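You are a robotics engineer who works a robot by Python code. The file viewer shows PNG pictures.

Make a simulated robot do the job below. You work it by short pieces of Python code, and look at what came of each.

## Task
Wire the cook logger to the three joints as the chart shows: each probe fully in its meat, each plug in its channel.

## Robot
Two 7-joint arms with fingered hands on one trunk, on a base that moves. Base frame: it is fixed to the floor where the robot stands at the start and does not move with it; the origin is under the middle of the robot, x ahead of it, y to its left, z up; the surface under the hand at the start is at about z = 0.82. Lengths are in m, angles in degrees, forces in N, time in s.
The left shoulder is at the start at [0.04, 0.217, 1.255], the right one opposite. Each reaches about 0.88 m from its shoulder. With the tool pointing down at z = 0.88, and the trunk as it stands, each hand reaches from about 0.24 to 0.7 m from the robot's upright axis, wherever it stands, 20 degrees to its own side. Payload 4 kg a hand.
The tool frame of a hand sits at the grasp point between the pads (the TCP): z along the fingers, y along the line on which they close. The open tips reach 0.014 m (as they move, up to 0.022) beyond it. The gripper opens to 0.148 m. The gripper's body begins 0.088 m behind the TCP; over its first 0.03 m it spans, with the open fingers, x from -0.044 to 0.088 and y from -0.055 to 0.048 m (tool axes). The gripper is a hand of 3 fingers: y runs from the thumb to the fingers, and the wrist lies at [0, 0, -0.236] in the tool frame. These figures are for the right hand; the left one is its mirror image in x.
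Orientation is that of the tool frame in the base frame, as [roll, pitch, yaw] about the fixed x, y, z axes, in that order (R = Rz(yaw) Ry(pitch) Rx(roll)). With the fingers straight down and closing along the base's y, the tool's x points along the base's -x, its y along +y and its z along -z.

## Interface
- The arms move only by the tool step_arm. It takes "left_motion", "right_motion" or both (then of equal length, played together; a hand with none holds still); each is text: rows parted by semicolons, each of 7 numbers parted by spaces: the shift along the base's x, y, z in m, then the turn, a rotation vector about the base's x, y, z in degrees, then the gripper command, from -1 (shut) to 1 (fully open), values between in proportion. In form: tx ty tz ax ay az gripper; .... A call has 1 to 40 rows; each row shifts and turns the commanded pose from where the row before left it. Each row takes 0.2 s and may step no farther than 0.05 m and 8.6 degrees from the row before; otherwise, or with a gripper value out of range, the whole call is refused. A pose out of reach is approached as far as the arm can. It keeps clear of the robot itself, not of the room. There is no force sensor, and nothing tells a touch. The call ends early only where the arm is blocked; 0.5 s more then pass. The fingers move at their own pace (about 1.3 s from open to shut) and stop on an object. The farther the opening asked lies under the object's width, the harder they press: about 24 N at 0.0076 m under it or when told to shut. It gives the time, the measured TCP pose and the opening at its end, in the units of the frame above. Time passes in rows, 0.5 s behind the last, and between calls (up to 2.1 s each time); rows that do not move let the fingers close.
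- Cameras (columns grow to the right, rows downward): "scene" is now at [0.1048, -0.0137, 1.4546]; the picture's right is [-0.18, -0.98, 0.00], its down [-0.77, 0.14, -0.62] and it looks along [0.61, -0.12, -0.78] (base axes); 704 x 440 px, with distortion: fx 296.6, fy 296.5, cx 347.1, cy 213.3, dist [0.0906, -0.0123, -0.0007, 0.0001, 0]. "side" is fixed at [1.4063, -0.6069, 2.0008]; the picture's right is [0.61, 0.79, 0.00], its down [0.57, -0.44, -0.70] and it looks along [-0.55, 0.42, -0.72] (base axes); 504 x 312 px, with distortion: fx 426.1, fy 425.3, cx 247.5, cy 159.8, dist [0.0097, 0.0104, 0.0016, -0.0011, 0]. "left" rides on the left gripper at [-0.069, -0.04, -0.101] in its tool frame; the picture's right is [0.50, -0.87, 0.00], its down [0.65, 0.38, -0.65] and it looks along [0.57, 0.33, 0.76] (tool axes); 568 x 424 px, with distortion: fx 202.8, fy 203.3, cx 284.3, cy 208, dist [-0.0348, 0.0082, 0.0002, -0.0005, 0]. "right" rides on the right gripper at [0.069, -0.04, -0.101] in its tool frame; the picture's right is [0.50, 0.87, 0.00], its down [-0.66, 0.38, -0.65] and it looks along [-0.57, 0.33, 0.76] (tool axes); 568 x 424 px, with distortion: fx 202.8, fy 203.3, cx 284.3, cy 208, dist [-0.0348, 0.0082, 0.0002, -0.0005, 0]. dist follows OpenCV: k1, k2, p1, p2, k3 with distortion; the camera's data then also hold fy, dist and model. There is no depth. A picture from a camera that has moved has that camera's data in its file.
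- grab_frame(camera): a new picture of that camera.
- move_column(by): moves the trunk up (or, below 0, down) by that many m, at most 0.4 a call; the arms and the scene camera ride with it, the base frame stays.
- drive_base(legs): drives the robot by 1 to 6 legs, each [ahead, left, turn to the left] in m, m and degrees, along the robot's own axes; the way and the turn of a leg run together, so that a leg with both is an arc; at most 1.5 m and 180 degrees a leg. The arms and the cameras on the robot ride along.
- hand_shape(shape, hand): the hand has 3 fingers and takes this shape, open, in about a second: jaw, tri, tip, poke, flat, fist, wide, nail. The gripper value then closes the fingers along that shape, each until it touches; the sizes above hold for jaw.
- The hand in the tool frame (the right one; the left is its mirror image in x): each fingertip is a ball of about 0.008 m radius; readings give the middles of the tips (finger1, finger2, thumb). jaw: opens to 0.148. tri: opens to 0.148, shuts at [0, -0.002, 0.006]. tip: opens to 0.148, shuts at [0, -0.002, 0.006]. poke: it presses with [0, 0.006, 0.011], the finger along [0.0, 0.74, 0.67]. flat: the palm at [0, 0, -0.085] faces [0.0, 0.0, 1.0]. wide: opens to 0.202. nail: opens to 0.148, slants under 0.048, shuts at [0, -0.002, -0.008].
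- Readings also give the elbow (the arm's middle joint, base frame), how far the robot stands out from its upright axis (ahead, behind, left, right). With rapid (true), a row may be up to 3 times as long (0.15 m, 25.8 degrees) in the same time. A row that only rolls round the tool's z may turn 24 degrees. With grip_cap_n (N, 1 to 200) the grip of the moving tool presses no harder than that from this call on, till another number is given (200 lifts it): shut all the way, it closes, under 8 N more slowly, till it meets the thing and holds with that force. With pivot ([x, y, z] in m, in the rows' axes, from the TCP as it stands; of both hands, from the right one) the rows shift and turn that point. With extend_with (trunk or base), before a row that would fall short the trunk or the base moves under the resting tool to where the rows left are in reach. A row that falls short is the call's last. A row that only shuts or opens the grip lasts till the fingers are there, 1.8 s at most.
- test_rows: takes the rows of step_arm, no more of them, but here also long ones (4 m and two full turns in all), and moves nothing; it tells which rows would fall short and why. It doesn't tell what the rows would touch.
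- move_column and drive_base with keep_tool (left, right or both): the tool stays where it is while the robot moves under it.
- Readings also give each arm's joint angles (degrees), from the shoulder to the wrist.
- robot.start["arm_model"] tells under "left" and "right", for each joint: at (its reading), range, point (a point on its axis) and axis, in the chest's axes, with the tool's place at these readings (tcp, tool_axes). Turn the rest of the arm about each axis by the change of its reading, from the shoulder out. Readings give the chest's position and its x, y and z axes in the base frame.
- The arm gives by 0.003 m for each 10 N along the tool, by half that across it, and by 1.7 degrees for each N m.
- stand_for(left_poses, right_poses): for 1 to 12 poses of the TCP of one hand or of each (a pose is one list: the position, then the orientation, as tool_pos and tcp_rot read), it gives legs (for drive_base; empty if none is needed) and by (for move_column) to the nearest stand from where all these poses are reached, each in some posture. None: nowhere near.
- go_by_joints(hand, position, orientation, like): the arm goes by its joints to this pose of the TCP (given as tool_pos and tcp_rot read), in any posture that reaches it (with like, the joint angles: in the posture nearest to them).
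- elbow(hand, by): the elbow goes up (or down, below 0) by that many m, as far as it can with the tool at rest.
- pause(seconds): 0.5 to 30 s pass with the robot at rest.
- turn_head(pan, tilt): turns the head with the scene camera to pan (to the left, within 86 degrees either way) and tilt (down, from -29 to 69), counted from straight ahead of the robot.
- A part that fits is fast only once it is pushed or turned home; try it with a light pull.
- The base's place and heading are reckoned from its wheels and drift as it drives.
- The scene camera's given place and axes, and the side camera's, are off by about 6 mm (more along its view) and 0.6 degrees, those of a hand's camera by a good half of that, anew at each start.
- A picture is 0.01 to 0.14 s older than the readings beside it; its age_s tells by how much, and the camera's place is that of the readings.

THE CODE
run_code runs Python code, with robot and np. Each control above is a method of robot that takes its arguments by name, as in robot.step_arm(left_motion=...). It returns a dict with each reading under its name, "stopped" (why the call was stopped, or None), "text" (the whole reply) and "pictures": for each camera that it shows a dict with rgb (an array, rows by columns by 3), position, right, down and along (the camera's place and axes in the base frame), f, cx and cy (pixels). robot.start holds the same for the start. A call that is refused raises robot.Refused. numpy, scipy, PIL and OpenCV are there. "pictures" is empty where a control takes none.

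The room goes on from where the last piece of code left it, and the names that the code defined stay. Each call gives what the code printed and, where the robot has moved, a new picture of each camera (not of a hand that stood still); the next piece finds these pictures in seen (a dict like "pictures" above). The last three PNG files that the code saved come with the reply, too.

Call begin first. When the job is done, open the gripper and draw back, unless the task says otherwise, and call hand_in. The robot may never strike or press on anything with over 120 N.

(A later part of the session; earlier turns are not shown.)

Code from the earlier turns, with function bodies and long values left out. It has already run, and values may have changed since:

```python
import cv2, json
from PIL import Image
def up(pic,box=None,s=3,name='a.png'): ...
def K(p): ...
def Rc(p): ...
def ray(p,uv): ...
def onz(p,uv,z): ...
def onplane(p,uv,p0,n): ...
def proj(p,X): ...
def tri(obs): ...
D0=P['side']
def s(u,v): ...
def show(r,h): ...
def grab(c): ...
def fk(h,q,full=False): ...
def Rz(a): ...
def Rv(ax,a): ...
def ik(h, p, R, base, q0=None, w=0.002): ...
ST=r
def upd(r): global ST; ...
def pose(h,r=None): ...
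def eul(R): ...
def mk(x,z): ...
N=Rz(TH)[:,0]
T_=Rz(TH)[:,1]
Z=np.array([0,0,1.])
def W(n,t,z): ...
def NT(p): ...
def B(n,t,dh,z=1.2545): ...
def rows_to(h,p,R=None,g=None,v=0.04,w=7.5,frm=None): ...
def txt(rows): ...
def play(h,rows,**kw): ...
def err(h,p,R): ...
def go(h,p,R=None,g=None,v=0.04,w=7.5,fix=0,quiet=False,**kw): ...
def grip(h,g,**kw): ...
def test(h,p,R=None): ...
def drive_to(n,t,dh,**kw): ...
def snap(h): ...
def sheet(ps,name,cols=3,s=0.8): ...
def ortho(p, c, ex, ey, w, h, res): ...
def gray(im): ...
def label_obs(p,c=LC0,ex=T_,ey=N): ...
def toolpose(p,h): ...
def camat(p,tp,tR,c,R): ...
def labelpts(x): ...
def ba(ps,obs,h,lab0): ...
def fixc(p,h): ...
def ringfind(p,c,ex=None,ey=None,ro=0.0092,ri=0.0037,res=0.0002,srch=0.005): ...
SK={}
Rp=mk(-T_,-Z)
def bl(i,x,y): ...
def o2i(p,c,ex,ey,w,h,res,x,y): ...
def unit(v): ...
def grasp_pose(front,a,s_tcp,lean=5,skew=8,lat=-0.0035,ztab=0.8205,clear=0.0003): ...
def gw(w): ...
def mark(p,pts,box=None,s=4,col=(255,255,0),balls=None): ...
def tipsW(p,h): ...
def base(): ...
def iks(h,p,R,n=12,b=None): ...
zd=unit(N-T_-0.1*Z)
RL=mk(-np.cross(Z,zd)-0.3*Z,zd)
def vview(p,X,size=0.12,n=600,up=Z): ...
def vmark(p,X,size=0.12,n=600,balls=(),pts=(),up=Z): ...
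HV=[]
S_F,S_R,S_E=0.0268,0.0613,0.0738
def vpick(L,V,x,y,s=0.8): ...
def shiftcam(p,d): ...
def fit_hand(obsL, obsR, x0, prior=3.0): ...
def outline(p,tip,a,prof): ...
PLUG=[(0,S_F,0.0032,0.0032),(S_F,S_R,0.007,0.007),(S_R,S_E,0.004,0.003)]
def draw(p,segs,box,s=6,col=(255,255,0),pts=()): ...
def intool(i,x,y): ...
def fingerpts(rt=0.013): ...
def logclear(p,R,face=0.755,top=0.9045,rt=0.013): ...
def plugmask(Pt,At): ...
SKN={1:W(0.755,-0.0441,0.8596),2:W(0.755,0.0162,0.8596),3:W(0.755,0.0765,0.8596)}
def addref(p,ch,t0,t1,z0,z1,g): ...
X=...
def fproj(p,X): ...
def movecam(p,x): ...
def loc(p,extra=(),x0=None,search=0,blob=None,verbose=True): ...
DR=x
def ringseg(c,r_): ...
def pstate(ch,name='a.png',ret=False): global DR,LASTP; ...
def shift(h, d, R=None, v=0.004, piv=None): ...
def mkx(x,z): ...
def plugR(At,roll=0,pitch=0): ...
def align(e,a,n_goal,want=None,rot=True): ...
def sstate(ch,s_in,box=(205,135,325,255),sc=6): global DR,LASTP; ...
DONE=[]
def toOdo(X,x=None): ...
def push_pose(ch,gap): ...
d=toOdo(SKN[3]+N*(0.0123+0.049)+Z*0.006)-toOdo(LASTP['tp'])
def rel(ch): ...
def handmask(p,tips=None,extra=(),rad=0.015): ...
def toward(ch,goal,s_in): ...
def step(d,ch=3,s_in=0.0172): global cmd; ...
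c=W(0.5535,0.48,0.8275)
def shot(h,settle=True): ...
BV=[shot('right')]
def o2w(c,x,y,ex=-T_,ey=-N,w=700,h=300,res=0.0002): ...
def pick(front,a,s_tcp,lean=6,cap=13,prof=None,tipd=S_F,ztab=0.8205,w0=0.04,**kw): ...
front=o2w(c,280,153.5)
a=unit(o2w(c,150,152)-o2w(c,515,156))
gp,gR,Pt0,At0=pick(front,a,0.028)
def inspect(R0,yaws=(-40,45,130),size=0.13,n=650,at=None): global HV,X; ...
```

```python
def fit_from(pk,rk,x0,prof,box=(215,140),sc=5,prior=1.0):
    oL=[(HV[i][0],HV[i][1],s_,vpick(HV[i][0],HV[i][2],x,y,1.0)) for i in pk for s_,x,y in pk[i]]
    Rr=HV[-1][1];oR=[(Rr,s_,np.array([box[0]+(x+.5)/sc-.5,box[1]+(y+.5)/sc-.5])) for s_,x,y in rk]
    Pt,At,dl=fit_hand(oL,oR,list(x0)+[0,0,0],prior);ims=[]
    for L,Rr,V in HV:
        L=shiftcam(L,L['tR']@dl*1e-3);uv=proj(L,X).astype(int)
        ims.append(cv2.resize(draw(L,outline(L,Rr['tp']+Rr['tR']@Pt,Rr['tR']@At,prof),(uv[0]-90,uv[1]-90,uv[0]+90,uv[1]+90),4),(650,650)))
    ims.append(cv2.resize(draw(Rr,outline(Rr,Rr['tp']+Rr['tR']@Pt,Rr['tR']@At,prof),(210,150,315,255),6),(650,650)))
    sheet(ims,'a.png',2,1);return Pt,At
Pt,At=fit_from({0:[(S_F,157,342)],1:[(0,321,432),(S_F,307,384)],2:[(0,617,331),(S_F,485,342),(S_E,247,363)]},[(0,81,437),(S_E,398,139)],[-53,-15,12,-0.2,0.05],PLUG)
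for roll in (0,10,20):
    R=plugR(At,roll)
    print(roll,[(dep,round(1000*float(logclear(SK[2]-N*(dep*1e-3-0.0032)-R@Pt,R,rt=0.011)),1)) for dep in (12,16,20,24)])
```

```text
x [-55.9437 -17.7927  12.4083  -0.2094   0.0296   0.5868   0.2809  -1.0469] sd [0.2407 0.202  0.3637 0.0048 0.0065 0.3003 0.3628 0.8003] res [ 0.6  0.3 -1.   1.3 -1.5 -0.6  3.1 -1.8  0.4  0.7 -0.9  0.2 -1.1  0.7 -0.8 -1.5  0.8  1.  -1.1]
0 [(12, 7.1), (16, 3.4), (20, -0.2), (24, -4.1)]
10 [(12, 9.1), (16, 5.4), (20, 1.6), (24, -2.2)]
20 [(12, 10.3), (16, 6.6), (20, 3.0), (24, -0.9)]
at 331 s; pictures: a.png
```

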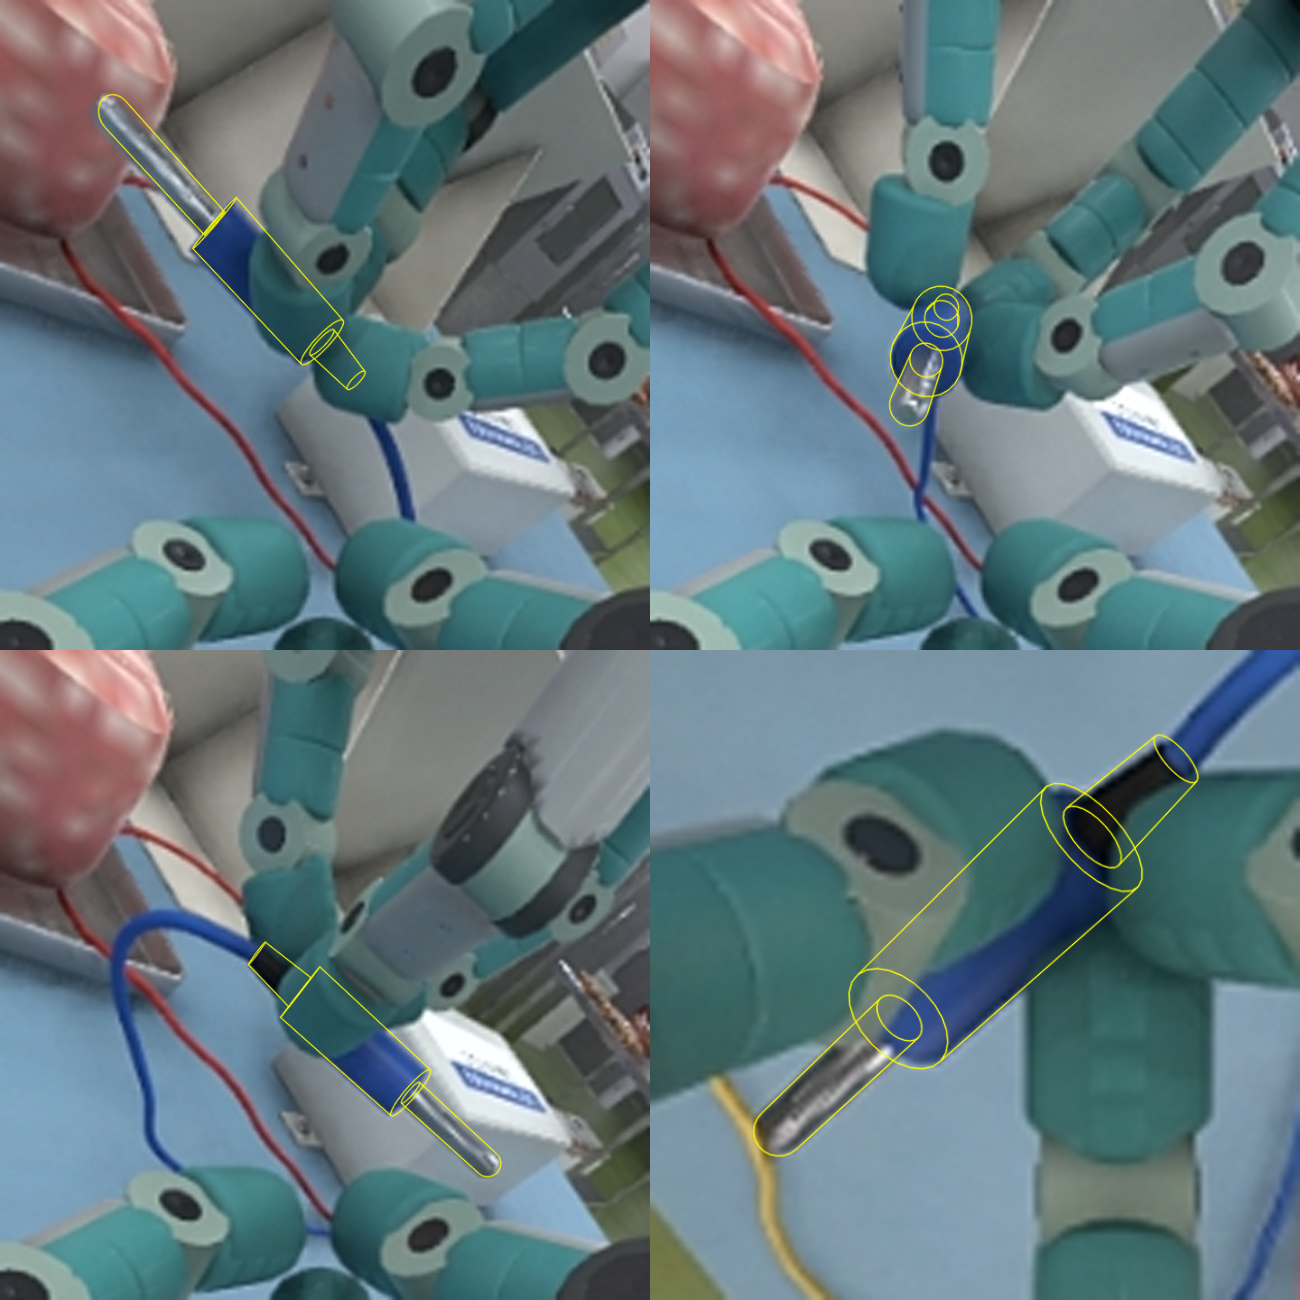

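```python
def plugblob(p,skip=None):
    blob=np.zeros(p['rgb'].shape[:2],np.uint8);q0=movecam(p,DR)
    for k_ in DONE:
        for s_ in np.arange(0,0.07,0.004):
            Y=SKN[k_]+N*s_;cv2.circle(blob,tuple(proj(q0,Y).round().astype(int).tolist()),int(203*0.0085/((Y-q0['position'])@q0['along']))+2,1,-1)
    return blob
def pstate(ch,name='a.png',ret=False,search=0):
    global DR,LASTP
    p=shot('right',False);q,x=loc(p,plugmask(Pt,At),blob=plugblob(p),search=search);DR=x;LASTP=q
    c=q['tp']+q['tR']@Pt;a=q['tR']@At;e=NT(c-SKN[ch])*1000
    print('cap-socket mm (n,t,z)',e.round(2),'axis dev deg (t,z)',np.degrees([a@T_,a@Z]).round(1),'w',ST['right_width'],'clear',round(1000*logclear(q['tp'],q['tR'],rt=0.011),1))
    segs=outline(q,c,a,PLUG)+[ringseg(SKN[ch],0.0092),ringseg(SKN[ch],0.0037)]
    box=(210,155,310,255);ims=[mark(q,[],box,7),draw(q,segs,box,7)]
    if name: sheet(ims,name,2,1)
    return (e,a,ims) if ret else (e,a)
RI=plugR(At,12);ps=toOdo(SKN[2]+N*0.012)-RI@Pt
go('right',W(0.72,0.22,0.96),plugR(At),v=0.025,w=5)
go('right',W(0.795,0.12,0.95),plugR(At,6),v=0.02)
go('right',ps+[0,0,0.055],RI,v=0.02)
go('right',ps,RI,v=0.012)
e,a=pstate(2,search=4)
align(e,a,6)
e,a=pstate(2)
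```

```text
right at NT [0.7218 0.2186 0.9598] err mm [-1.8  1.4  0.2] deg [ 0.2  0.2 -0.2] w 0.0124 q [110.0, 38.6, -112.0, 82.4, -103.4, 100.6, -68.5]
right at NT [0.7932 0.1209 0.9517] err mm [ 1.8 -0.9 -1.7] deg [-0.3  0.1  0.3] w 0.0124 q [110.0, 39.7, -120.2, 64.2, -104.9, 105.3, -90.4]
right at NT [0.8274 0.0123 0.9256] err mm [-1.8 -0.5  0.9] deg [ 0.1  0.3 -0.1] w 0.0124 q [107.9, 43.5, -126.1, 54.9, -108.0, 104.1, -103.2]
right at NT [0.8252 0.0129 0.8717] err mm [ 0.3 -1.1 -0.2] deg [ 0.1 -0.3 -0.1] w 0.0124 q [101.7, 43.9, -124.1, 55.3, -107.4, 98.4, -99.1]
loc [ 0.37  1.36  0.21 -0.18 -0.36  0.47] n 8116 groups [1 2 3 5 6 7] rms 0.38
cap-socket mm (n,t,z) [11.18  1.51  0.58] axis dev deg (t,z) [-0.5 -0.1] w 0.0124 clear 28.3
loc [ 0.65  1.56  0.18 -0.14 -0.34  0.49] n 8260 groups [1 2 3 4 5 6 7] rms 0.38
cap-socket mm (n,t,z) [ 5.96 -0.78  0.78] axis dev deg (t,z) [-0.  -0.1] w 0.0124 clear 23.4
at 340 s; pictures: scene, right, side, a.png
```

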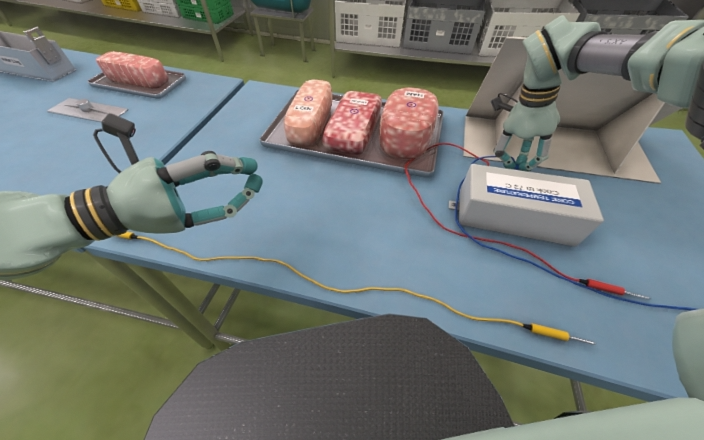

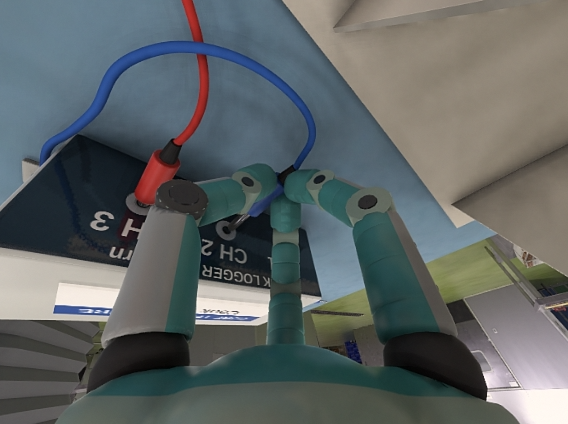

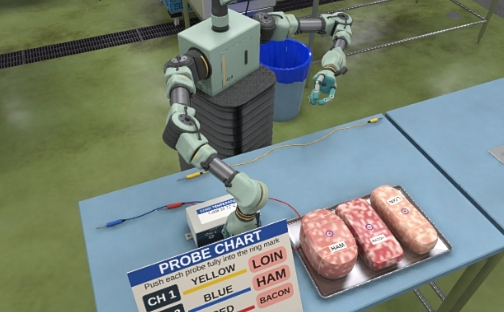

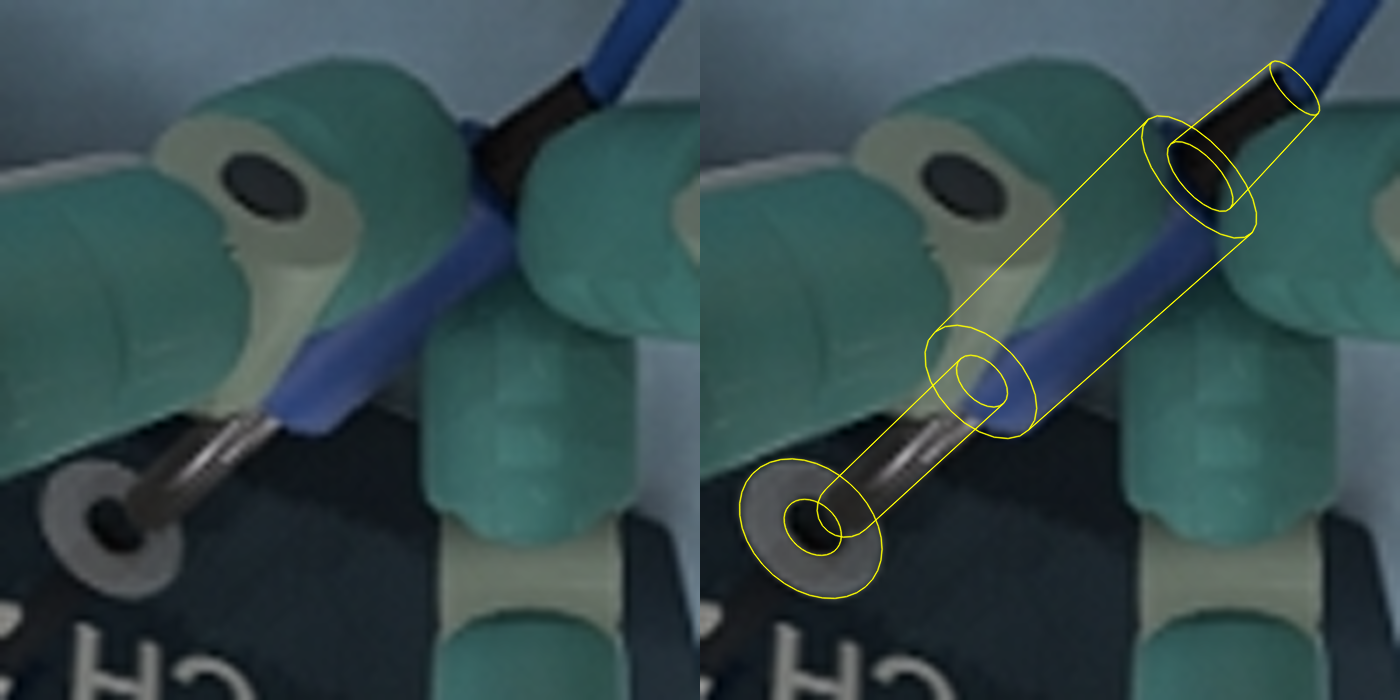

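```python
ims=[]
align(e*[1,0.8,0.8],a,3.5,rot=False);e,a,im=pstate(2,None,True);cn=e[0]
def adv(ch,goal,gain=0.5,bias=(0,0)):
    global cn,e,a
    shift('right',np.array([goal-cn,-gain*(e[1]-bias[0]),-gain*(e[2]-bias[1])])*1e-3,v=0.0015);cn=goal
    e,a,im=pstate(ch,None,True);print('    lag',round(e[0]-cn,1));return cv2.resize(im[1],(500,500))
for goal in (0,-4,-8,-12):
    ims.append(adv(2,goal))
    if e[0]-cn>2:break
sheet(ims,'a.png',2,1.2)
```

```text
loc [ 0.46  0.91  1.07 -0.11 -0.38  0.4 ] n 8262 groups [1 2 3 4 5 6 7] rms 0.39
cap-socket mm (n,t,z) [ 3.11 -0.25  0.28] axis dev deg (t,z) [ 0.1 -0.1] w 0.0124 clear 20.5
loc [-0.21  0.51 -0.51 -0.05 -0.32  0.34] n 8251 groups [1 2 3 4 5 6 7] rms 0.41
cap-socket mm (n,t,z) [ 0.57  0.4  -0.97] axis dev deg (t,z) [ 0.1 -0.1] w 0.0125 clear 17.7
    lag 0.6
loc [-0.2   1.54  0.59 -0.02 -0.23  0.37] n 8009 groups [1 2 3 4 5 6 7] rms 0.4
cap-socket mm (n,t,z) [-3.94  0.05 -0.05] axis dev deg (t,z) [0.1 0. ] w 0.0125 clear 13.8
    lag 0.1
loc [-0.21  0.62  0.34 -0.08 -0.28  0.28] n 8389 groups [0 1 2 3 4 5 6 7] rms 0.41
cap-socket mm (n,t,z) [-7.99  0.46 -0.33] axis dev deg (t,z) [ 0.2 -0.1] w 0.0125 clear 9.8
    lag 0.0
loc [ 1.14  0.28 -0.13 -0.08 -0.3   0.26] n 8453 groups [0 1 2 3 4 5 6 7] rms 0.43
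cap-socket mm (n,t,z) [-11.13  -0.12   0.08] axis dev deg (t,z) [ 0.2 -0.2] w 0.0124 clear 7.0
    lag 0.9
at 345 s; pictures: scene, right, side, a.png
```

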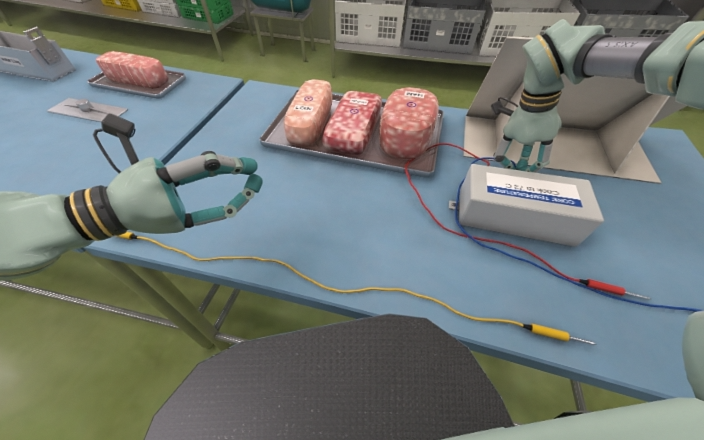

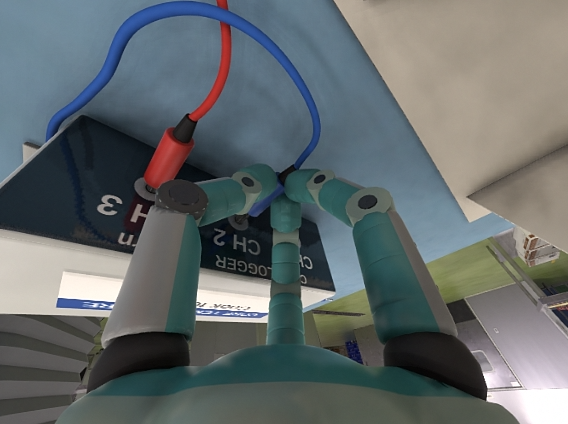

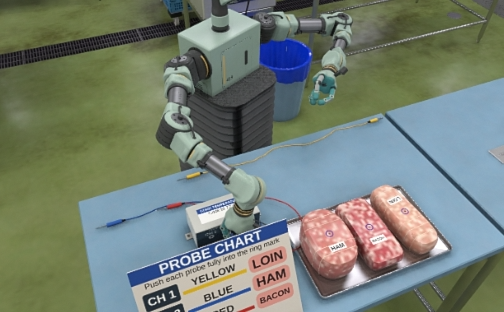

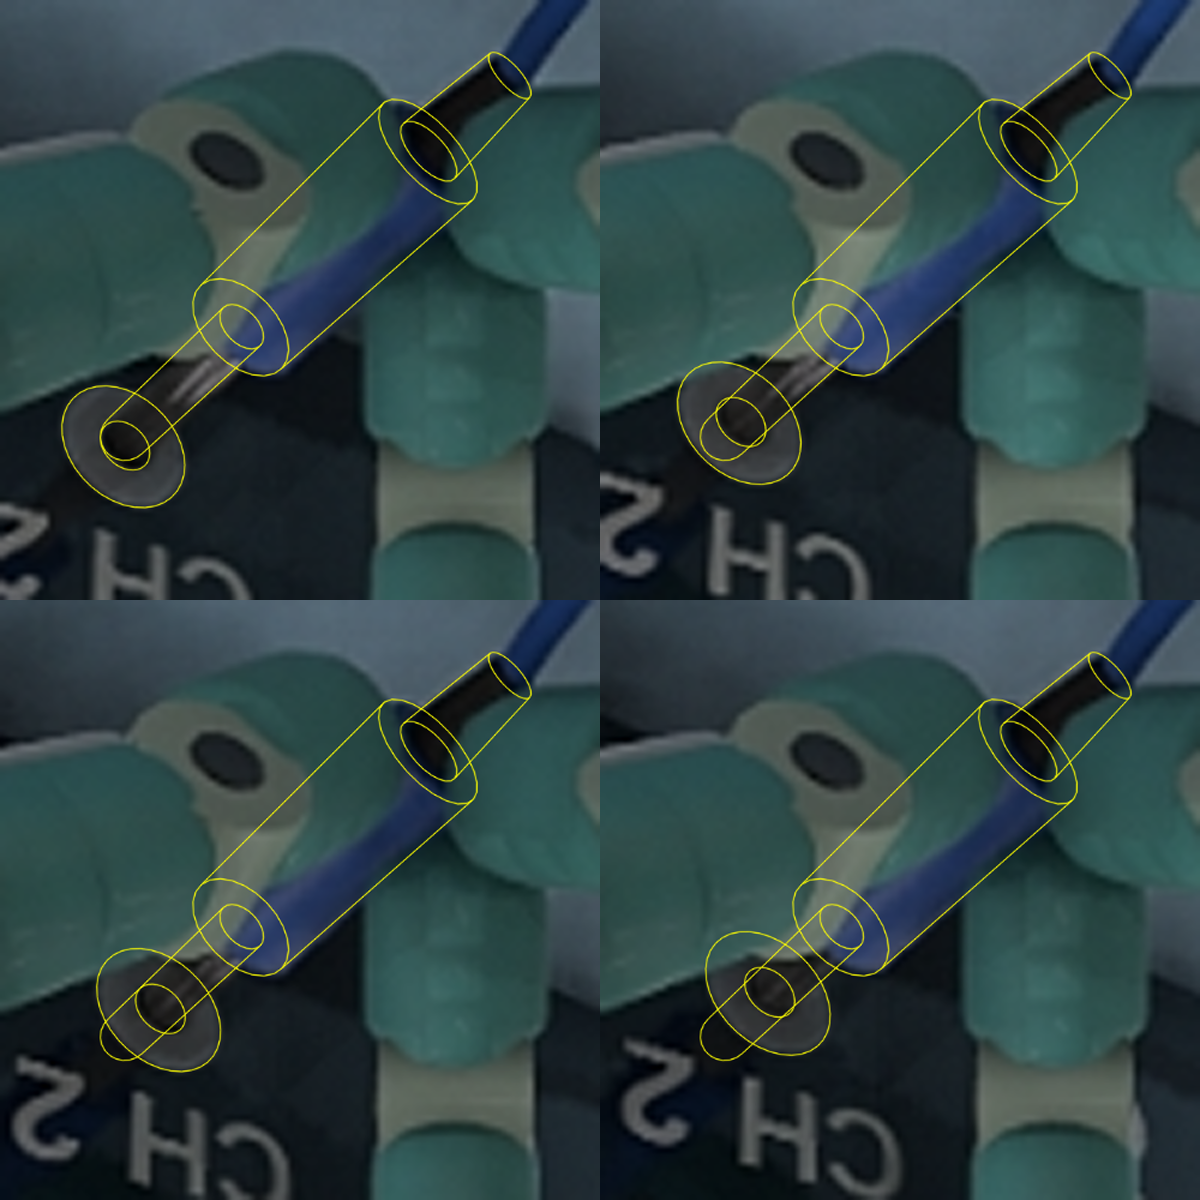

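```python
ims=[]
for goal in (-14,-16,-18,-19.5):
    ims.append(adv(2,goal,0.3));print(ST['right_fingertips'])
    if e[0]-cn>3:break
sheet(ims,'a.png',2,1.2)
```

```text
loc [ 0.55  1.39  0.21 -0.02 -0.27  0.25] n 8337 groups [0 1 2 3 4 5 6 7] rms 0.43
cap-socket mm (n,t,z) [-12.25  -0.5    0.48] axis dev deg (t,z) [ 0.2 -0.1] w 0.0124 clear 6.1
    lag 1.7
[[0.0056, 0.0053, 0.0052], [-0.0087, 0.0046, 0.0043], [0.0, -0.0154, 0.0053]]
loc [ 0.35  0.32 -0.57  0.01 -0.32  0.3 ] n 8537 groups [0 1 2 3 4 5 6 7] rms 0.44
cap-socket mm (n,t,z) [-14.68  -0.2    0.09] axis dev deg (t,z) [ 0.3 -0.1] w 0.0124 clear 3.6
    lag 1.3
[[0.0056, 0.0053, 0.0052], [-0.0087, 0.0046, 0.0043], [0.0, -0.0154, 0.0053]]
loc [-0.02 -0.01 -0.21 -0.02 -0.24  0.22] n 8539 groups [0 1 2 3 4 5 6 7] rms 0.43
cap-socket mm (n,t,z) [-15.93   0.05   0.08] axis dev deg (t,z) [ 0.2 -0.3] w 0.0124 clear 2.3
    lag 2.1
[[0.0072, 0.0048, 0.0049], [-0.0087, 0.0046, 0.0043], [0.0, -0.0154, 0.0053]]
loc [-0.02 -0.06 -0.25 -0.04 -0.27  0.25] n 8510 groups [0 1 2 3 4 5 6 7] rms 0.44
cap-socket mm (n,t,z) [-16.39  -0.14   0.25] axis dev deg (t,z) [ 0.2 -0.3] w 0.0124 clear 1.9
    lag 3.1
[[0.0072, 0.0048, 0.0049], [-0.0087, 0.0046, 0.0043], [0.0, -0.0154, 0.0053]]
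at 348 s; pictures: scene, right, side, a.png
```

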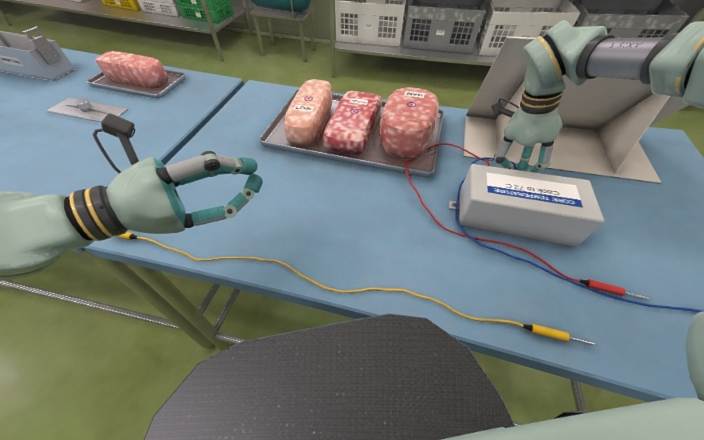

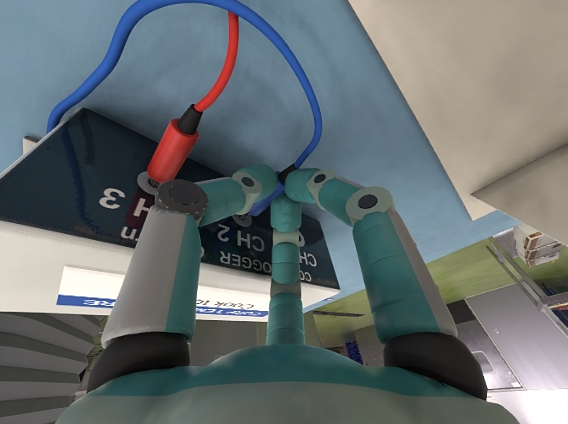

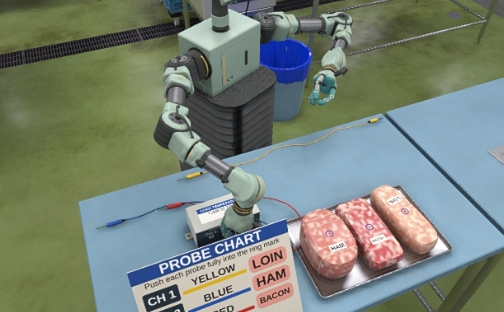

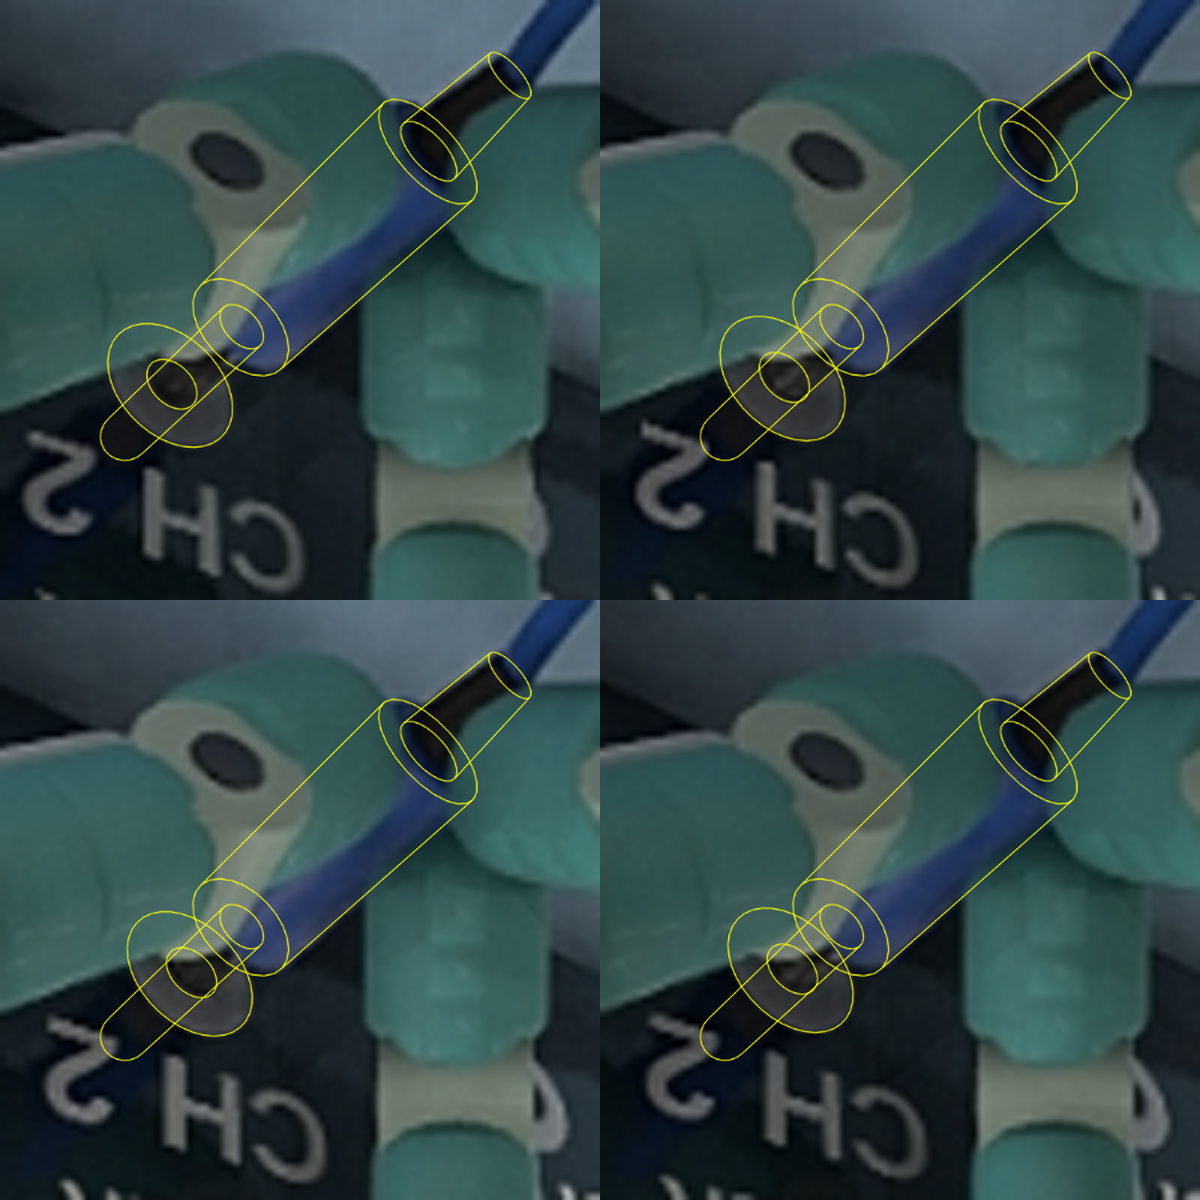

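```python
ims=[]
for goal in (-21,-22.5,-24):
    ims.append(adv(2,goal,0.3));print(ST['right_fingertips'])
    if e[0]-cn>4.8:break
sheet(ims,'a.png',2,1.2)
```

```text
loc [-0.04  1.78  0.55 -0.05 -0.29  0.29] n 8398 groups [0 1 2 3 4 5 6 7] rms 0.44
cap-socket mm (n,t,z) [-17.27   0.     0.58] axis dev deg (t,z) [ 0.2 -0.4] w 0.0125 clear 1.2
    lag 3.7
[[0.0072, 0.0048, 0.0049], [-0.0087, 0.0046, 0.0043], [0.0, -0.0154, 0.0053]]
loc [ 0.31  1.26 -0.51 -0.07 -0.17  0.29] n 8684 groups [0 1 2 3 4 5 6 7] rms 0.42
cap-socket mm (n,t,z) [-18.04   0.33  -0.01] axis dev deg (t,z) [ 0.2 -0.4] w 0.0125 clear 0.2
    lag 4.5
[[0.0072, 0.0048, 0.0049], [-0.0071, 0.0052, 0.0039], [0.0, -0.0154, 0.0053]]
loc [-0.34  1.14 -0.26 -0.01 -0.33  0.25] n 8653 groups [0 1 2 3 4 5 6 7] rms 0.45
cap-socket mm (n,t,z) [-21.04   0.42   0.2 ] axis dev deg (t,z) [ 0.2 -0.5] w 0.0126 clear -2.4
    lag 3.0
[[0.0072, 0.0048, 0.0049], [-0.0071, 0.0052, 0.0039], [-0.0004, -0.0143, 0.0045]]
at 350 s; pictures: scene, right, side, a.png
```

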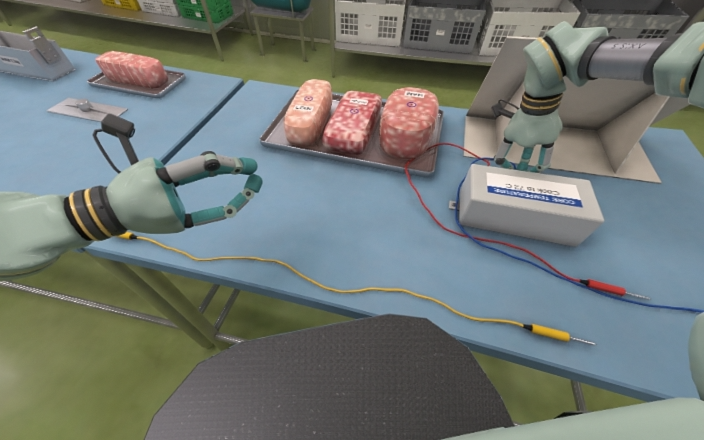

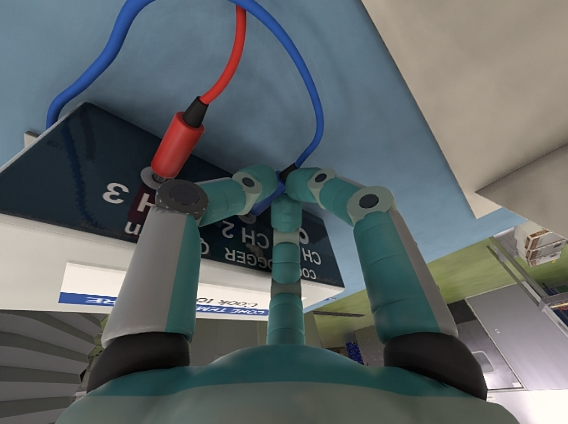

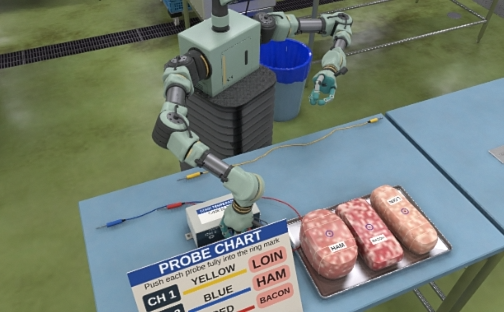

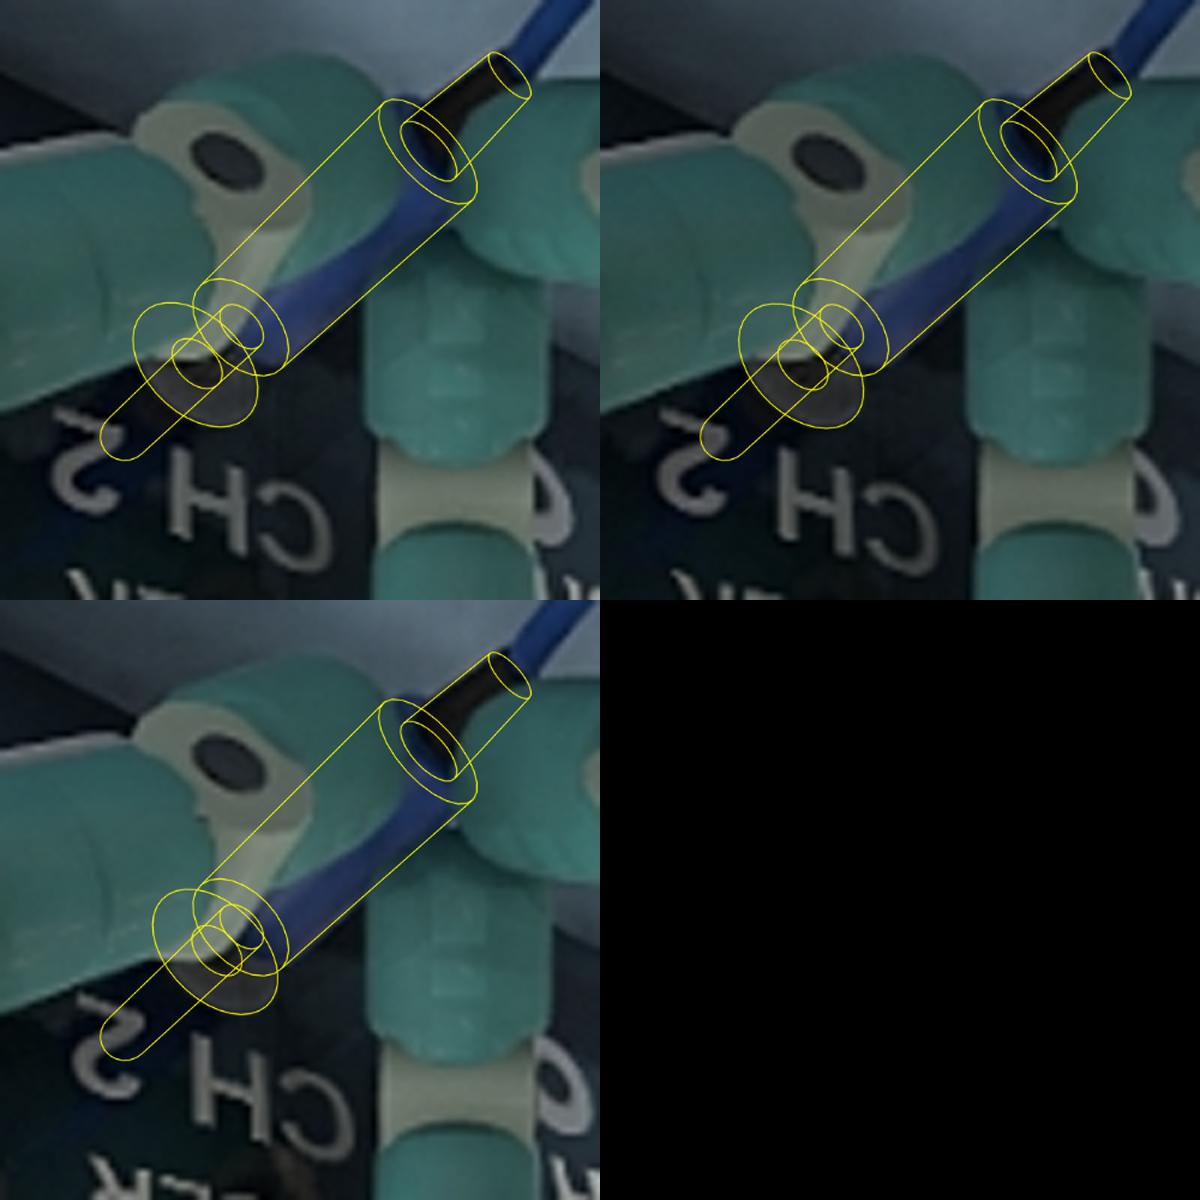

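```python
ims=[cv2.resize(adv(2,-25.5,0.3),(720,720))]
ims+=[cv2.resize(adv(2,-20.5,0.0),(720,720))]
grip('right',gw(0.022))
play('right',[np.r_[W(0.0025,0,0.001),0,0,0,gw(0.028)],np.r_[W(0.002,0,0.003),0,0,0,gw(0.034)],np.r_[W(0.002,0,0.008),0,0,0,gw(0.04)]])
ims+=sstate(2,0.0172)
sheet(ims,'a.png',2,1)
```

```text
loc [ 0.71  1.27  0.18 -0.06 -0.24  0.23] n 8661 groups [0 1 2 3 4 5 6 7] rms 0.45
cap-socket mm (n,t,z) [-21.86   0.24   0.34] axis dev deg (t,z) [ 0.2 -0.4] w 0.0125 clear -2.9
    lag 3.6
loc [ 0.35  1.39 -0.23 -0.   -0.29  0.26] n 8417 groups [0 1 2 3 5 6 7] rms 0.45
cap-socket mm (n,t,z) [-21.25   0.52   0.59] axis dev deg (t,z) [ 0.3 -0. ] w 0.0124 clear -2.2
    lag -0.8
right jaw w 0.0189 [[0.011, 0.0074, 0.0047], [-0.0126, 0.0075, 0.0038], [0.0001, -0.0178, 0.0055]]
loc [ 0.73  1.56  0.24 -0.11 -0.27  0.26] n 8767 groups [0 1 2 3 5 6 7] rms 0.42
at 355 s; pictures: scene, right, side, a.png
```

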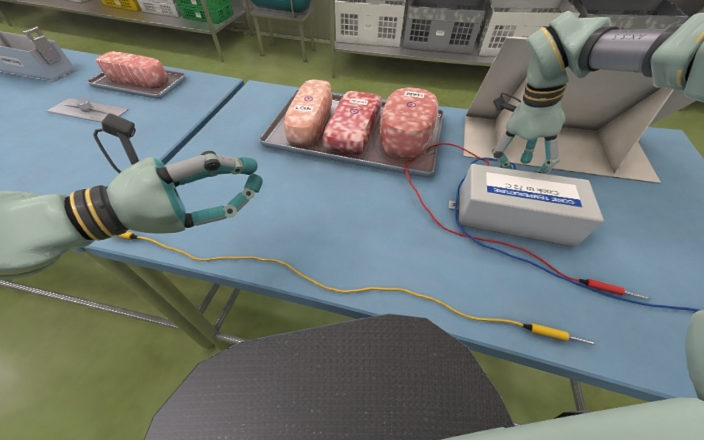

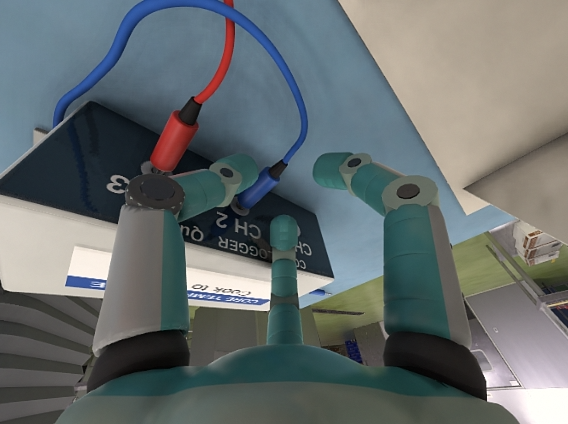

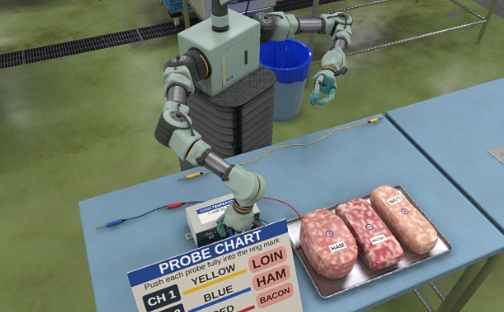

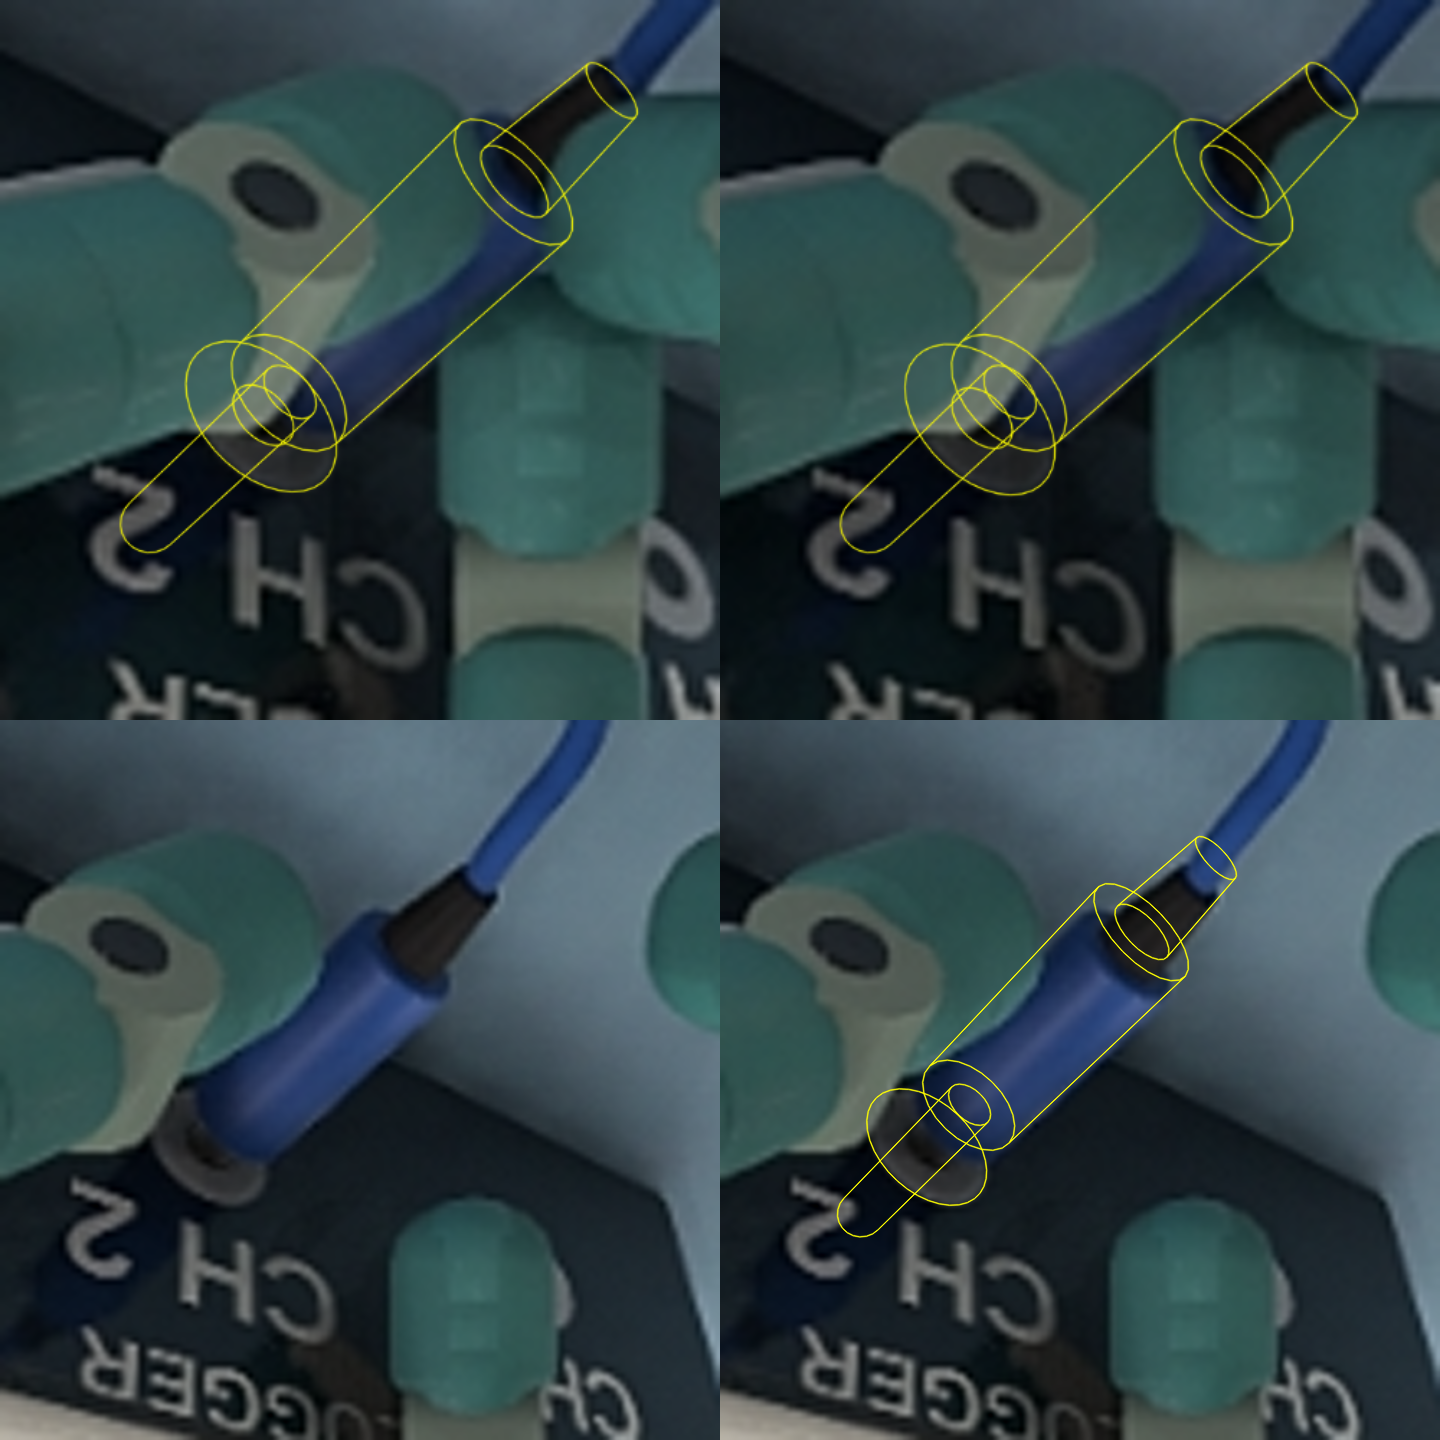

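```python
def regrasp_model(L=13,dl=10,s_tcp=0.030,zax=0.006):
    L,dl=np.radians([L,dl]);At=np.array([-np.cos(L)*np.cos(dl),-np.cos(L)*np.sin(dl),np.sin(L)])
    return np.array([0.0007,-0.0040,zax])+At*(s_tcp+S_F),At
for L in (10,13,16):
    Pt,At=regrasp_model(L)
    for roll in (10,18):
        R=plugR(At,roll);p_=SKN[2]-N*S_F-R@Pt;p2=SKN[3]-N*0.017-R@Pt
        print(L,roll,'clear at seat',round(1000*logclear(p_,R,rt=0.012),1),'wrist',NT(p_+R@[0,0,-0.236]),NT(p2+R@[0,0,-0.236]),'cam',NT(p_+R@[0.069,-0.04,-0.101]),ik('right',p2,R,base(),ST['right_joint angles'])[0].round(0))
```

```text
10 10 clear at seat -5.7 wrist [0.827  0.0536 1.095 ] [0.8368 0.1139 1.095 ] cam [0.8637 0.0793 0.9447] [  98.   37. -123.   50. -103.  106. -100.]
10 18 clear at seat -5.1 wrist [0.827  0.086  1.0875] [0.8368 0.1463 1.0875] cam [0.8637 0.0905 0.9351] [  98.   32. -127.   47. -106.  110. -100.]
13 10 clear at seat -3.1 wrist [0.8394 0.0531 1.0925] [0.8492 0.1134 1.0925] cam [0.8685 0.0785 0.9405] [  97.   34. -124.   43. -102.  111. -107.]
13 18 clear at seat -3.0 wrist [0.8394 0.0852 1.0851] [0.8492 0.1455 1.0851] cam [0.8685 0.0892 0.9311] [  96.   29. -128.   39. -105.  115. -107.]
16 10 clear at seat -1.1 wrist [0.8517 0.0526 1.0894] [0.8615 0.1129 1.0894] cam [0.8731 0.0777 0.9361] [  94.   31. -125.   33. -102.  117. -115.]
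16 18 clear at seat -0.8 wrist [0.8517 0.0842 1.0821] [0.8615 0.1445 1.0821] cam [0.8731 0.0878 0.9268] [  93.   25. -130.   28. -106.  121. -116.]
at 355 s; pictures: none, as the robot has not moved
```

```python
sc=seen['scene']
print('chart TL',NT(tri([(sc,(501,37.5)),(D0,d(793,414) if callable(d) else (60+793/3.5,100+414/3.5))])[0]),'log FL top',NT(tri([(sc,(471,165)),(D0,(60+699/3.5,100+392/3.5))])[0]))
Pt,At=regrasp_model(15,10,0.031)
RI=plugR(At,12)
def place(ch,s_in,w0=0.028):
    pg=toOdo(SKN[ch]-N*s_in)-RI@Pt
    go('right',pg-RI[:,2]*0.022+N*0.003,RI,g=gw(w0),v=0.012,w=4)
    go('right',pg-RI[:,2]*0.008+N*0.001,RI,v=0.006)
    e,a=pstate2(ch,s_in)[:2]
    p0,R0=pose('right');shift('right',-np.array([e[0]+s_in*1000,e[1],e[2]])*1e-3)
    return pstate2(ch,s_in)
def pstate2(ch,s_in):
    global DR,LASTP
    p=shot('right',False);D=list(DONE)
    if ch not in DONE: DONE.append(ch)
    b=plugblob(p);DONE[:]=D
    q,x=loc(p,blob=b,verbose=False);DR=x;LASTP=q
    c=q['tp']+q['tR']@Pt;a=q['tR']@At;e=NT(c-SKN[ch])*1000
    print('hand-cap mm',e.round(2),'dev',np.degrees([a@T_,a@Z]).round(1),'w',ST['right_width'],'clear',round(1000*logclear(q['tp'],q['tR'],rt=0.012),1),ST['right_fingertips'])
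    im=draw(q,outline(q,SKN[ch]-N*s_in,-N,PLUG)+[ringseg(SKN[ch],0.0092)],(225,145,325,245),5)
    return e,a,im
e,a,im=place(2,0.021)
Image.fromarray(im).save('a.png');print(ST['right_joint angles'])
```

```text
chart TL [0.9272 0.1273 1.0788] log FL top [0.7547 0.1258 0.8972]
right at NT [0.8033 0.0176 0.8887] err mm [-2.  -1.2 -1.9] deg [-0.2 -0.3 -0.3] w 0.0264 q [99.3, 35.7, -129.9, 36.1, -102.1, 116.6, -118.5]
right at NT [0.795  0.0138 0.8734] err mm [ 0.7 -0.2  0.1] deg [-0.   0.3  0.1] w 0.0264 q [96.1, 39.9, -120.7, 42.9, -109.2, 114.9, -112.2]
hand-cap mm [-20.48   2.1    5.94] dev [-0.2 -0.5] w 0.0264 clear 5.9 [[0.0198, 0.0108, 0.0061], [-0.0194, 0.011, 0.0062], [-0.0013, -0.0222, 0.0057]]
hand-cap mm [-21.18  -0.45   0.44] dev [-0.1 -0.5] w 0.0264 clear 4.5 [[0.0198, 0.0108, 0.0061], [-0.0194, 0.011, 0.0062], [-0.0013, -0.0222, 0.0057]]
[95.5, 40.2, -120.4, 43.0, -109.1, 114.2, -111.9]
at 359 s; pictures: scene, right, side, a.png
```

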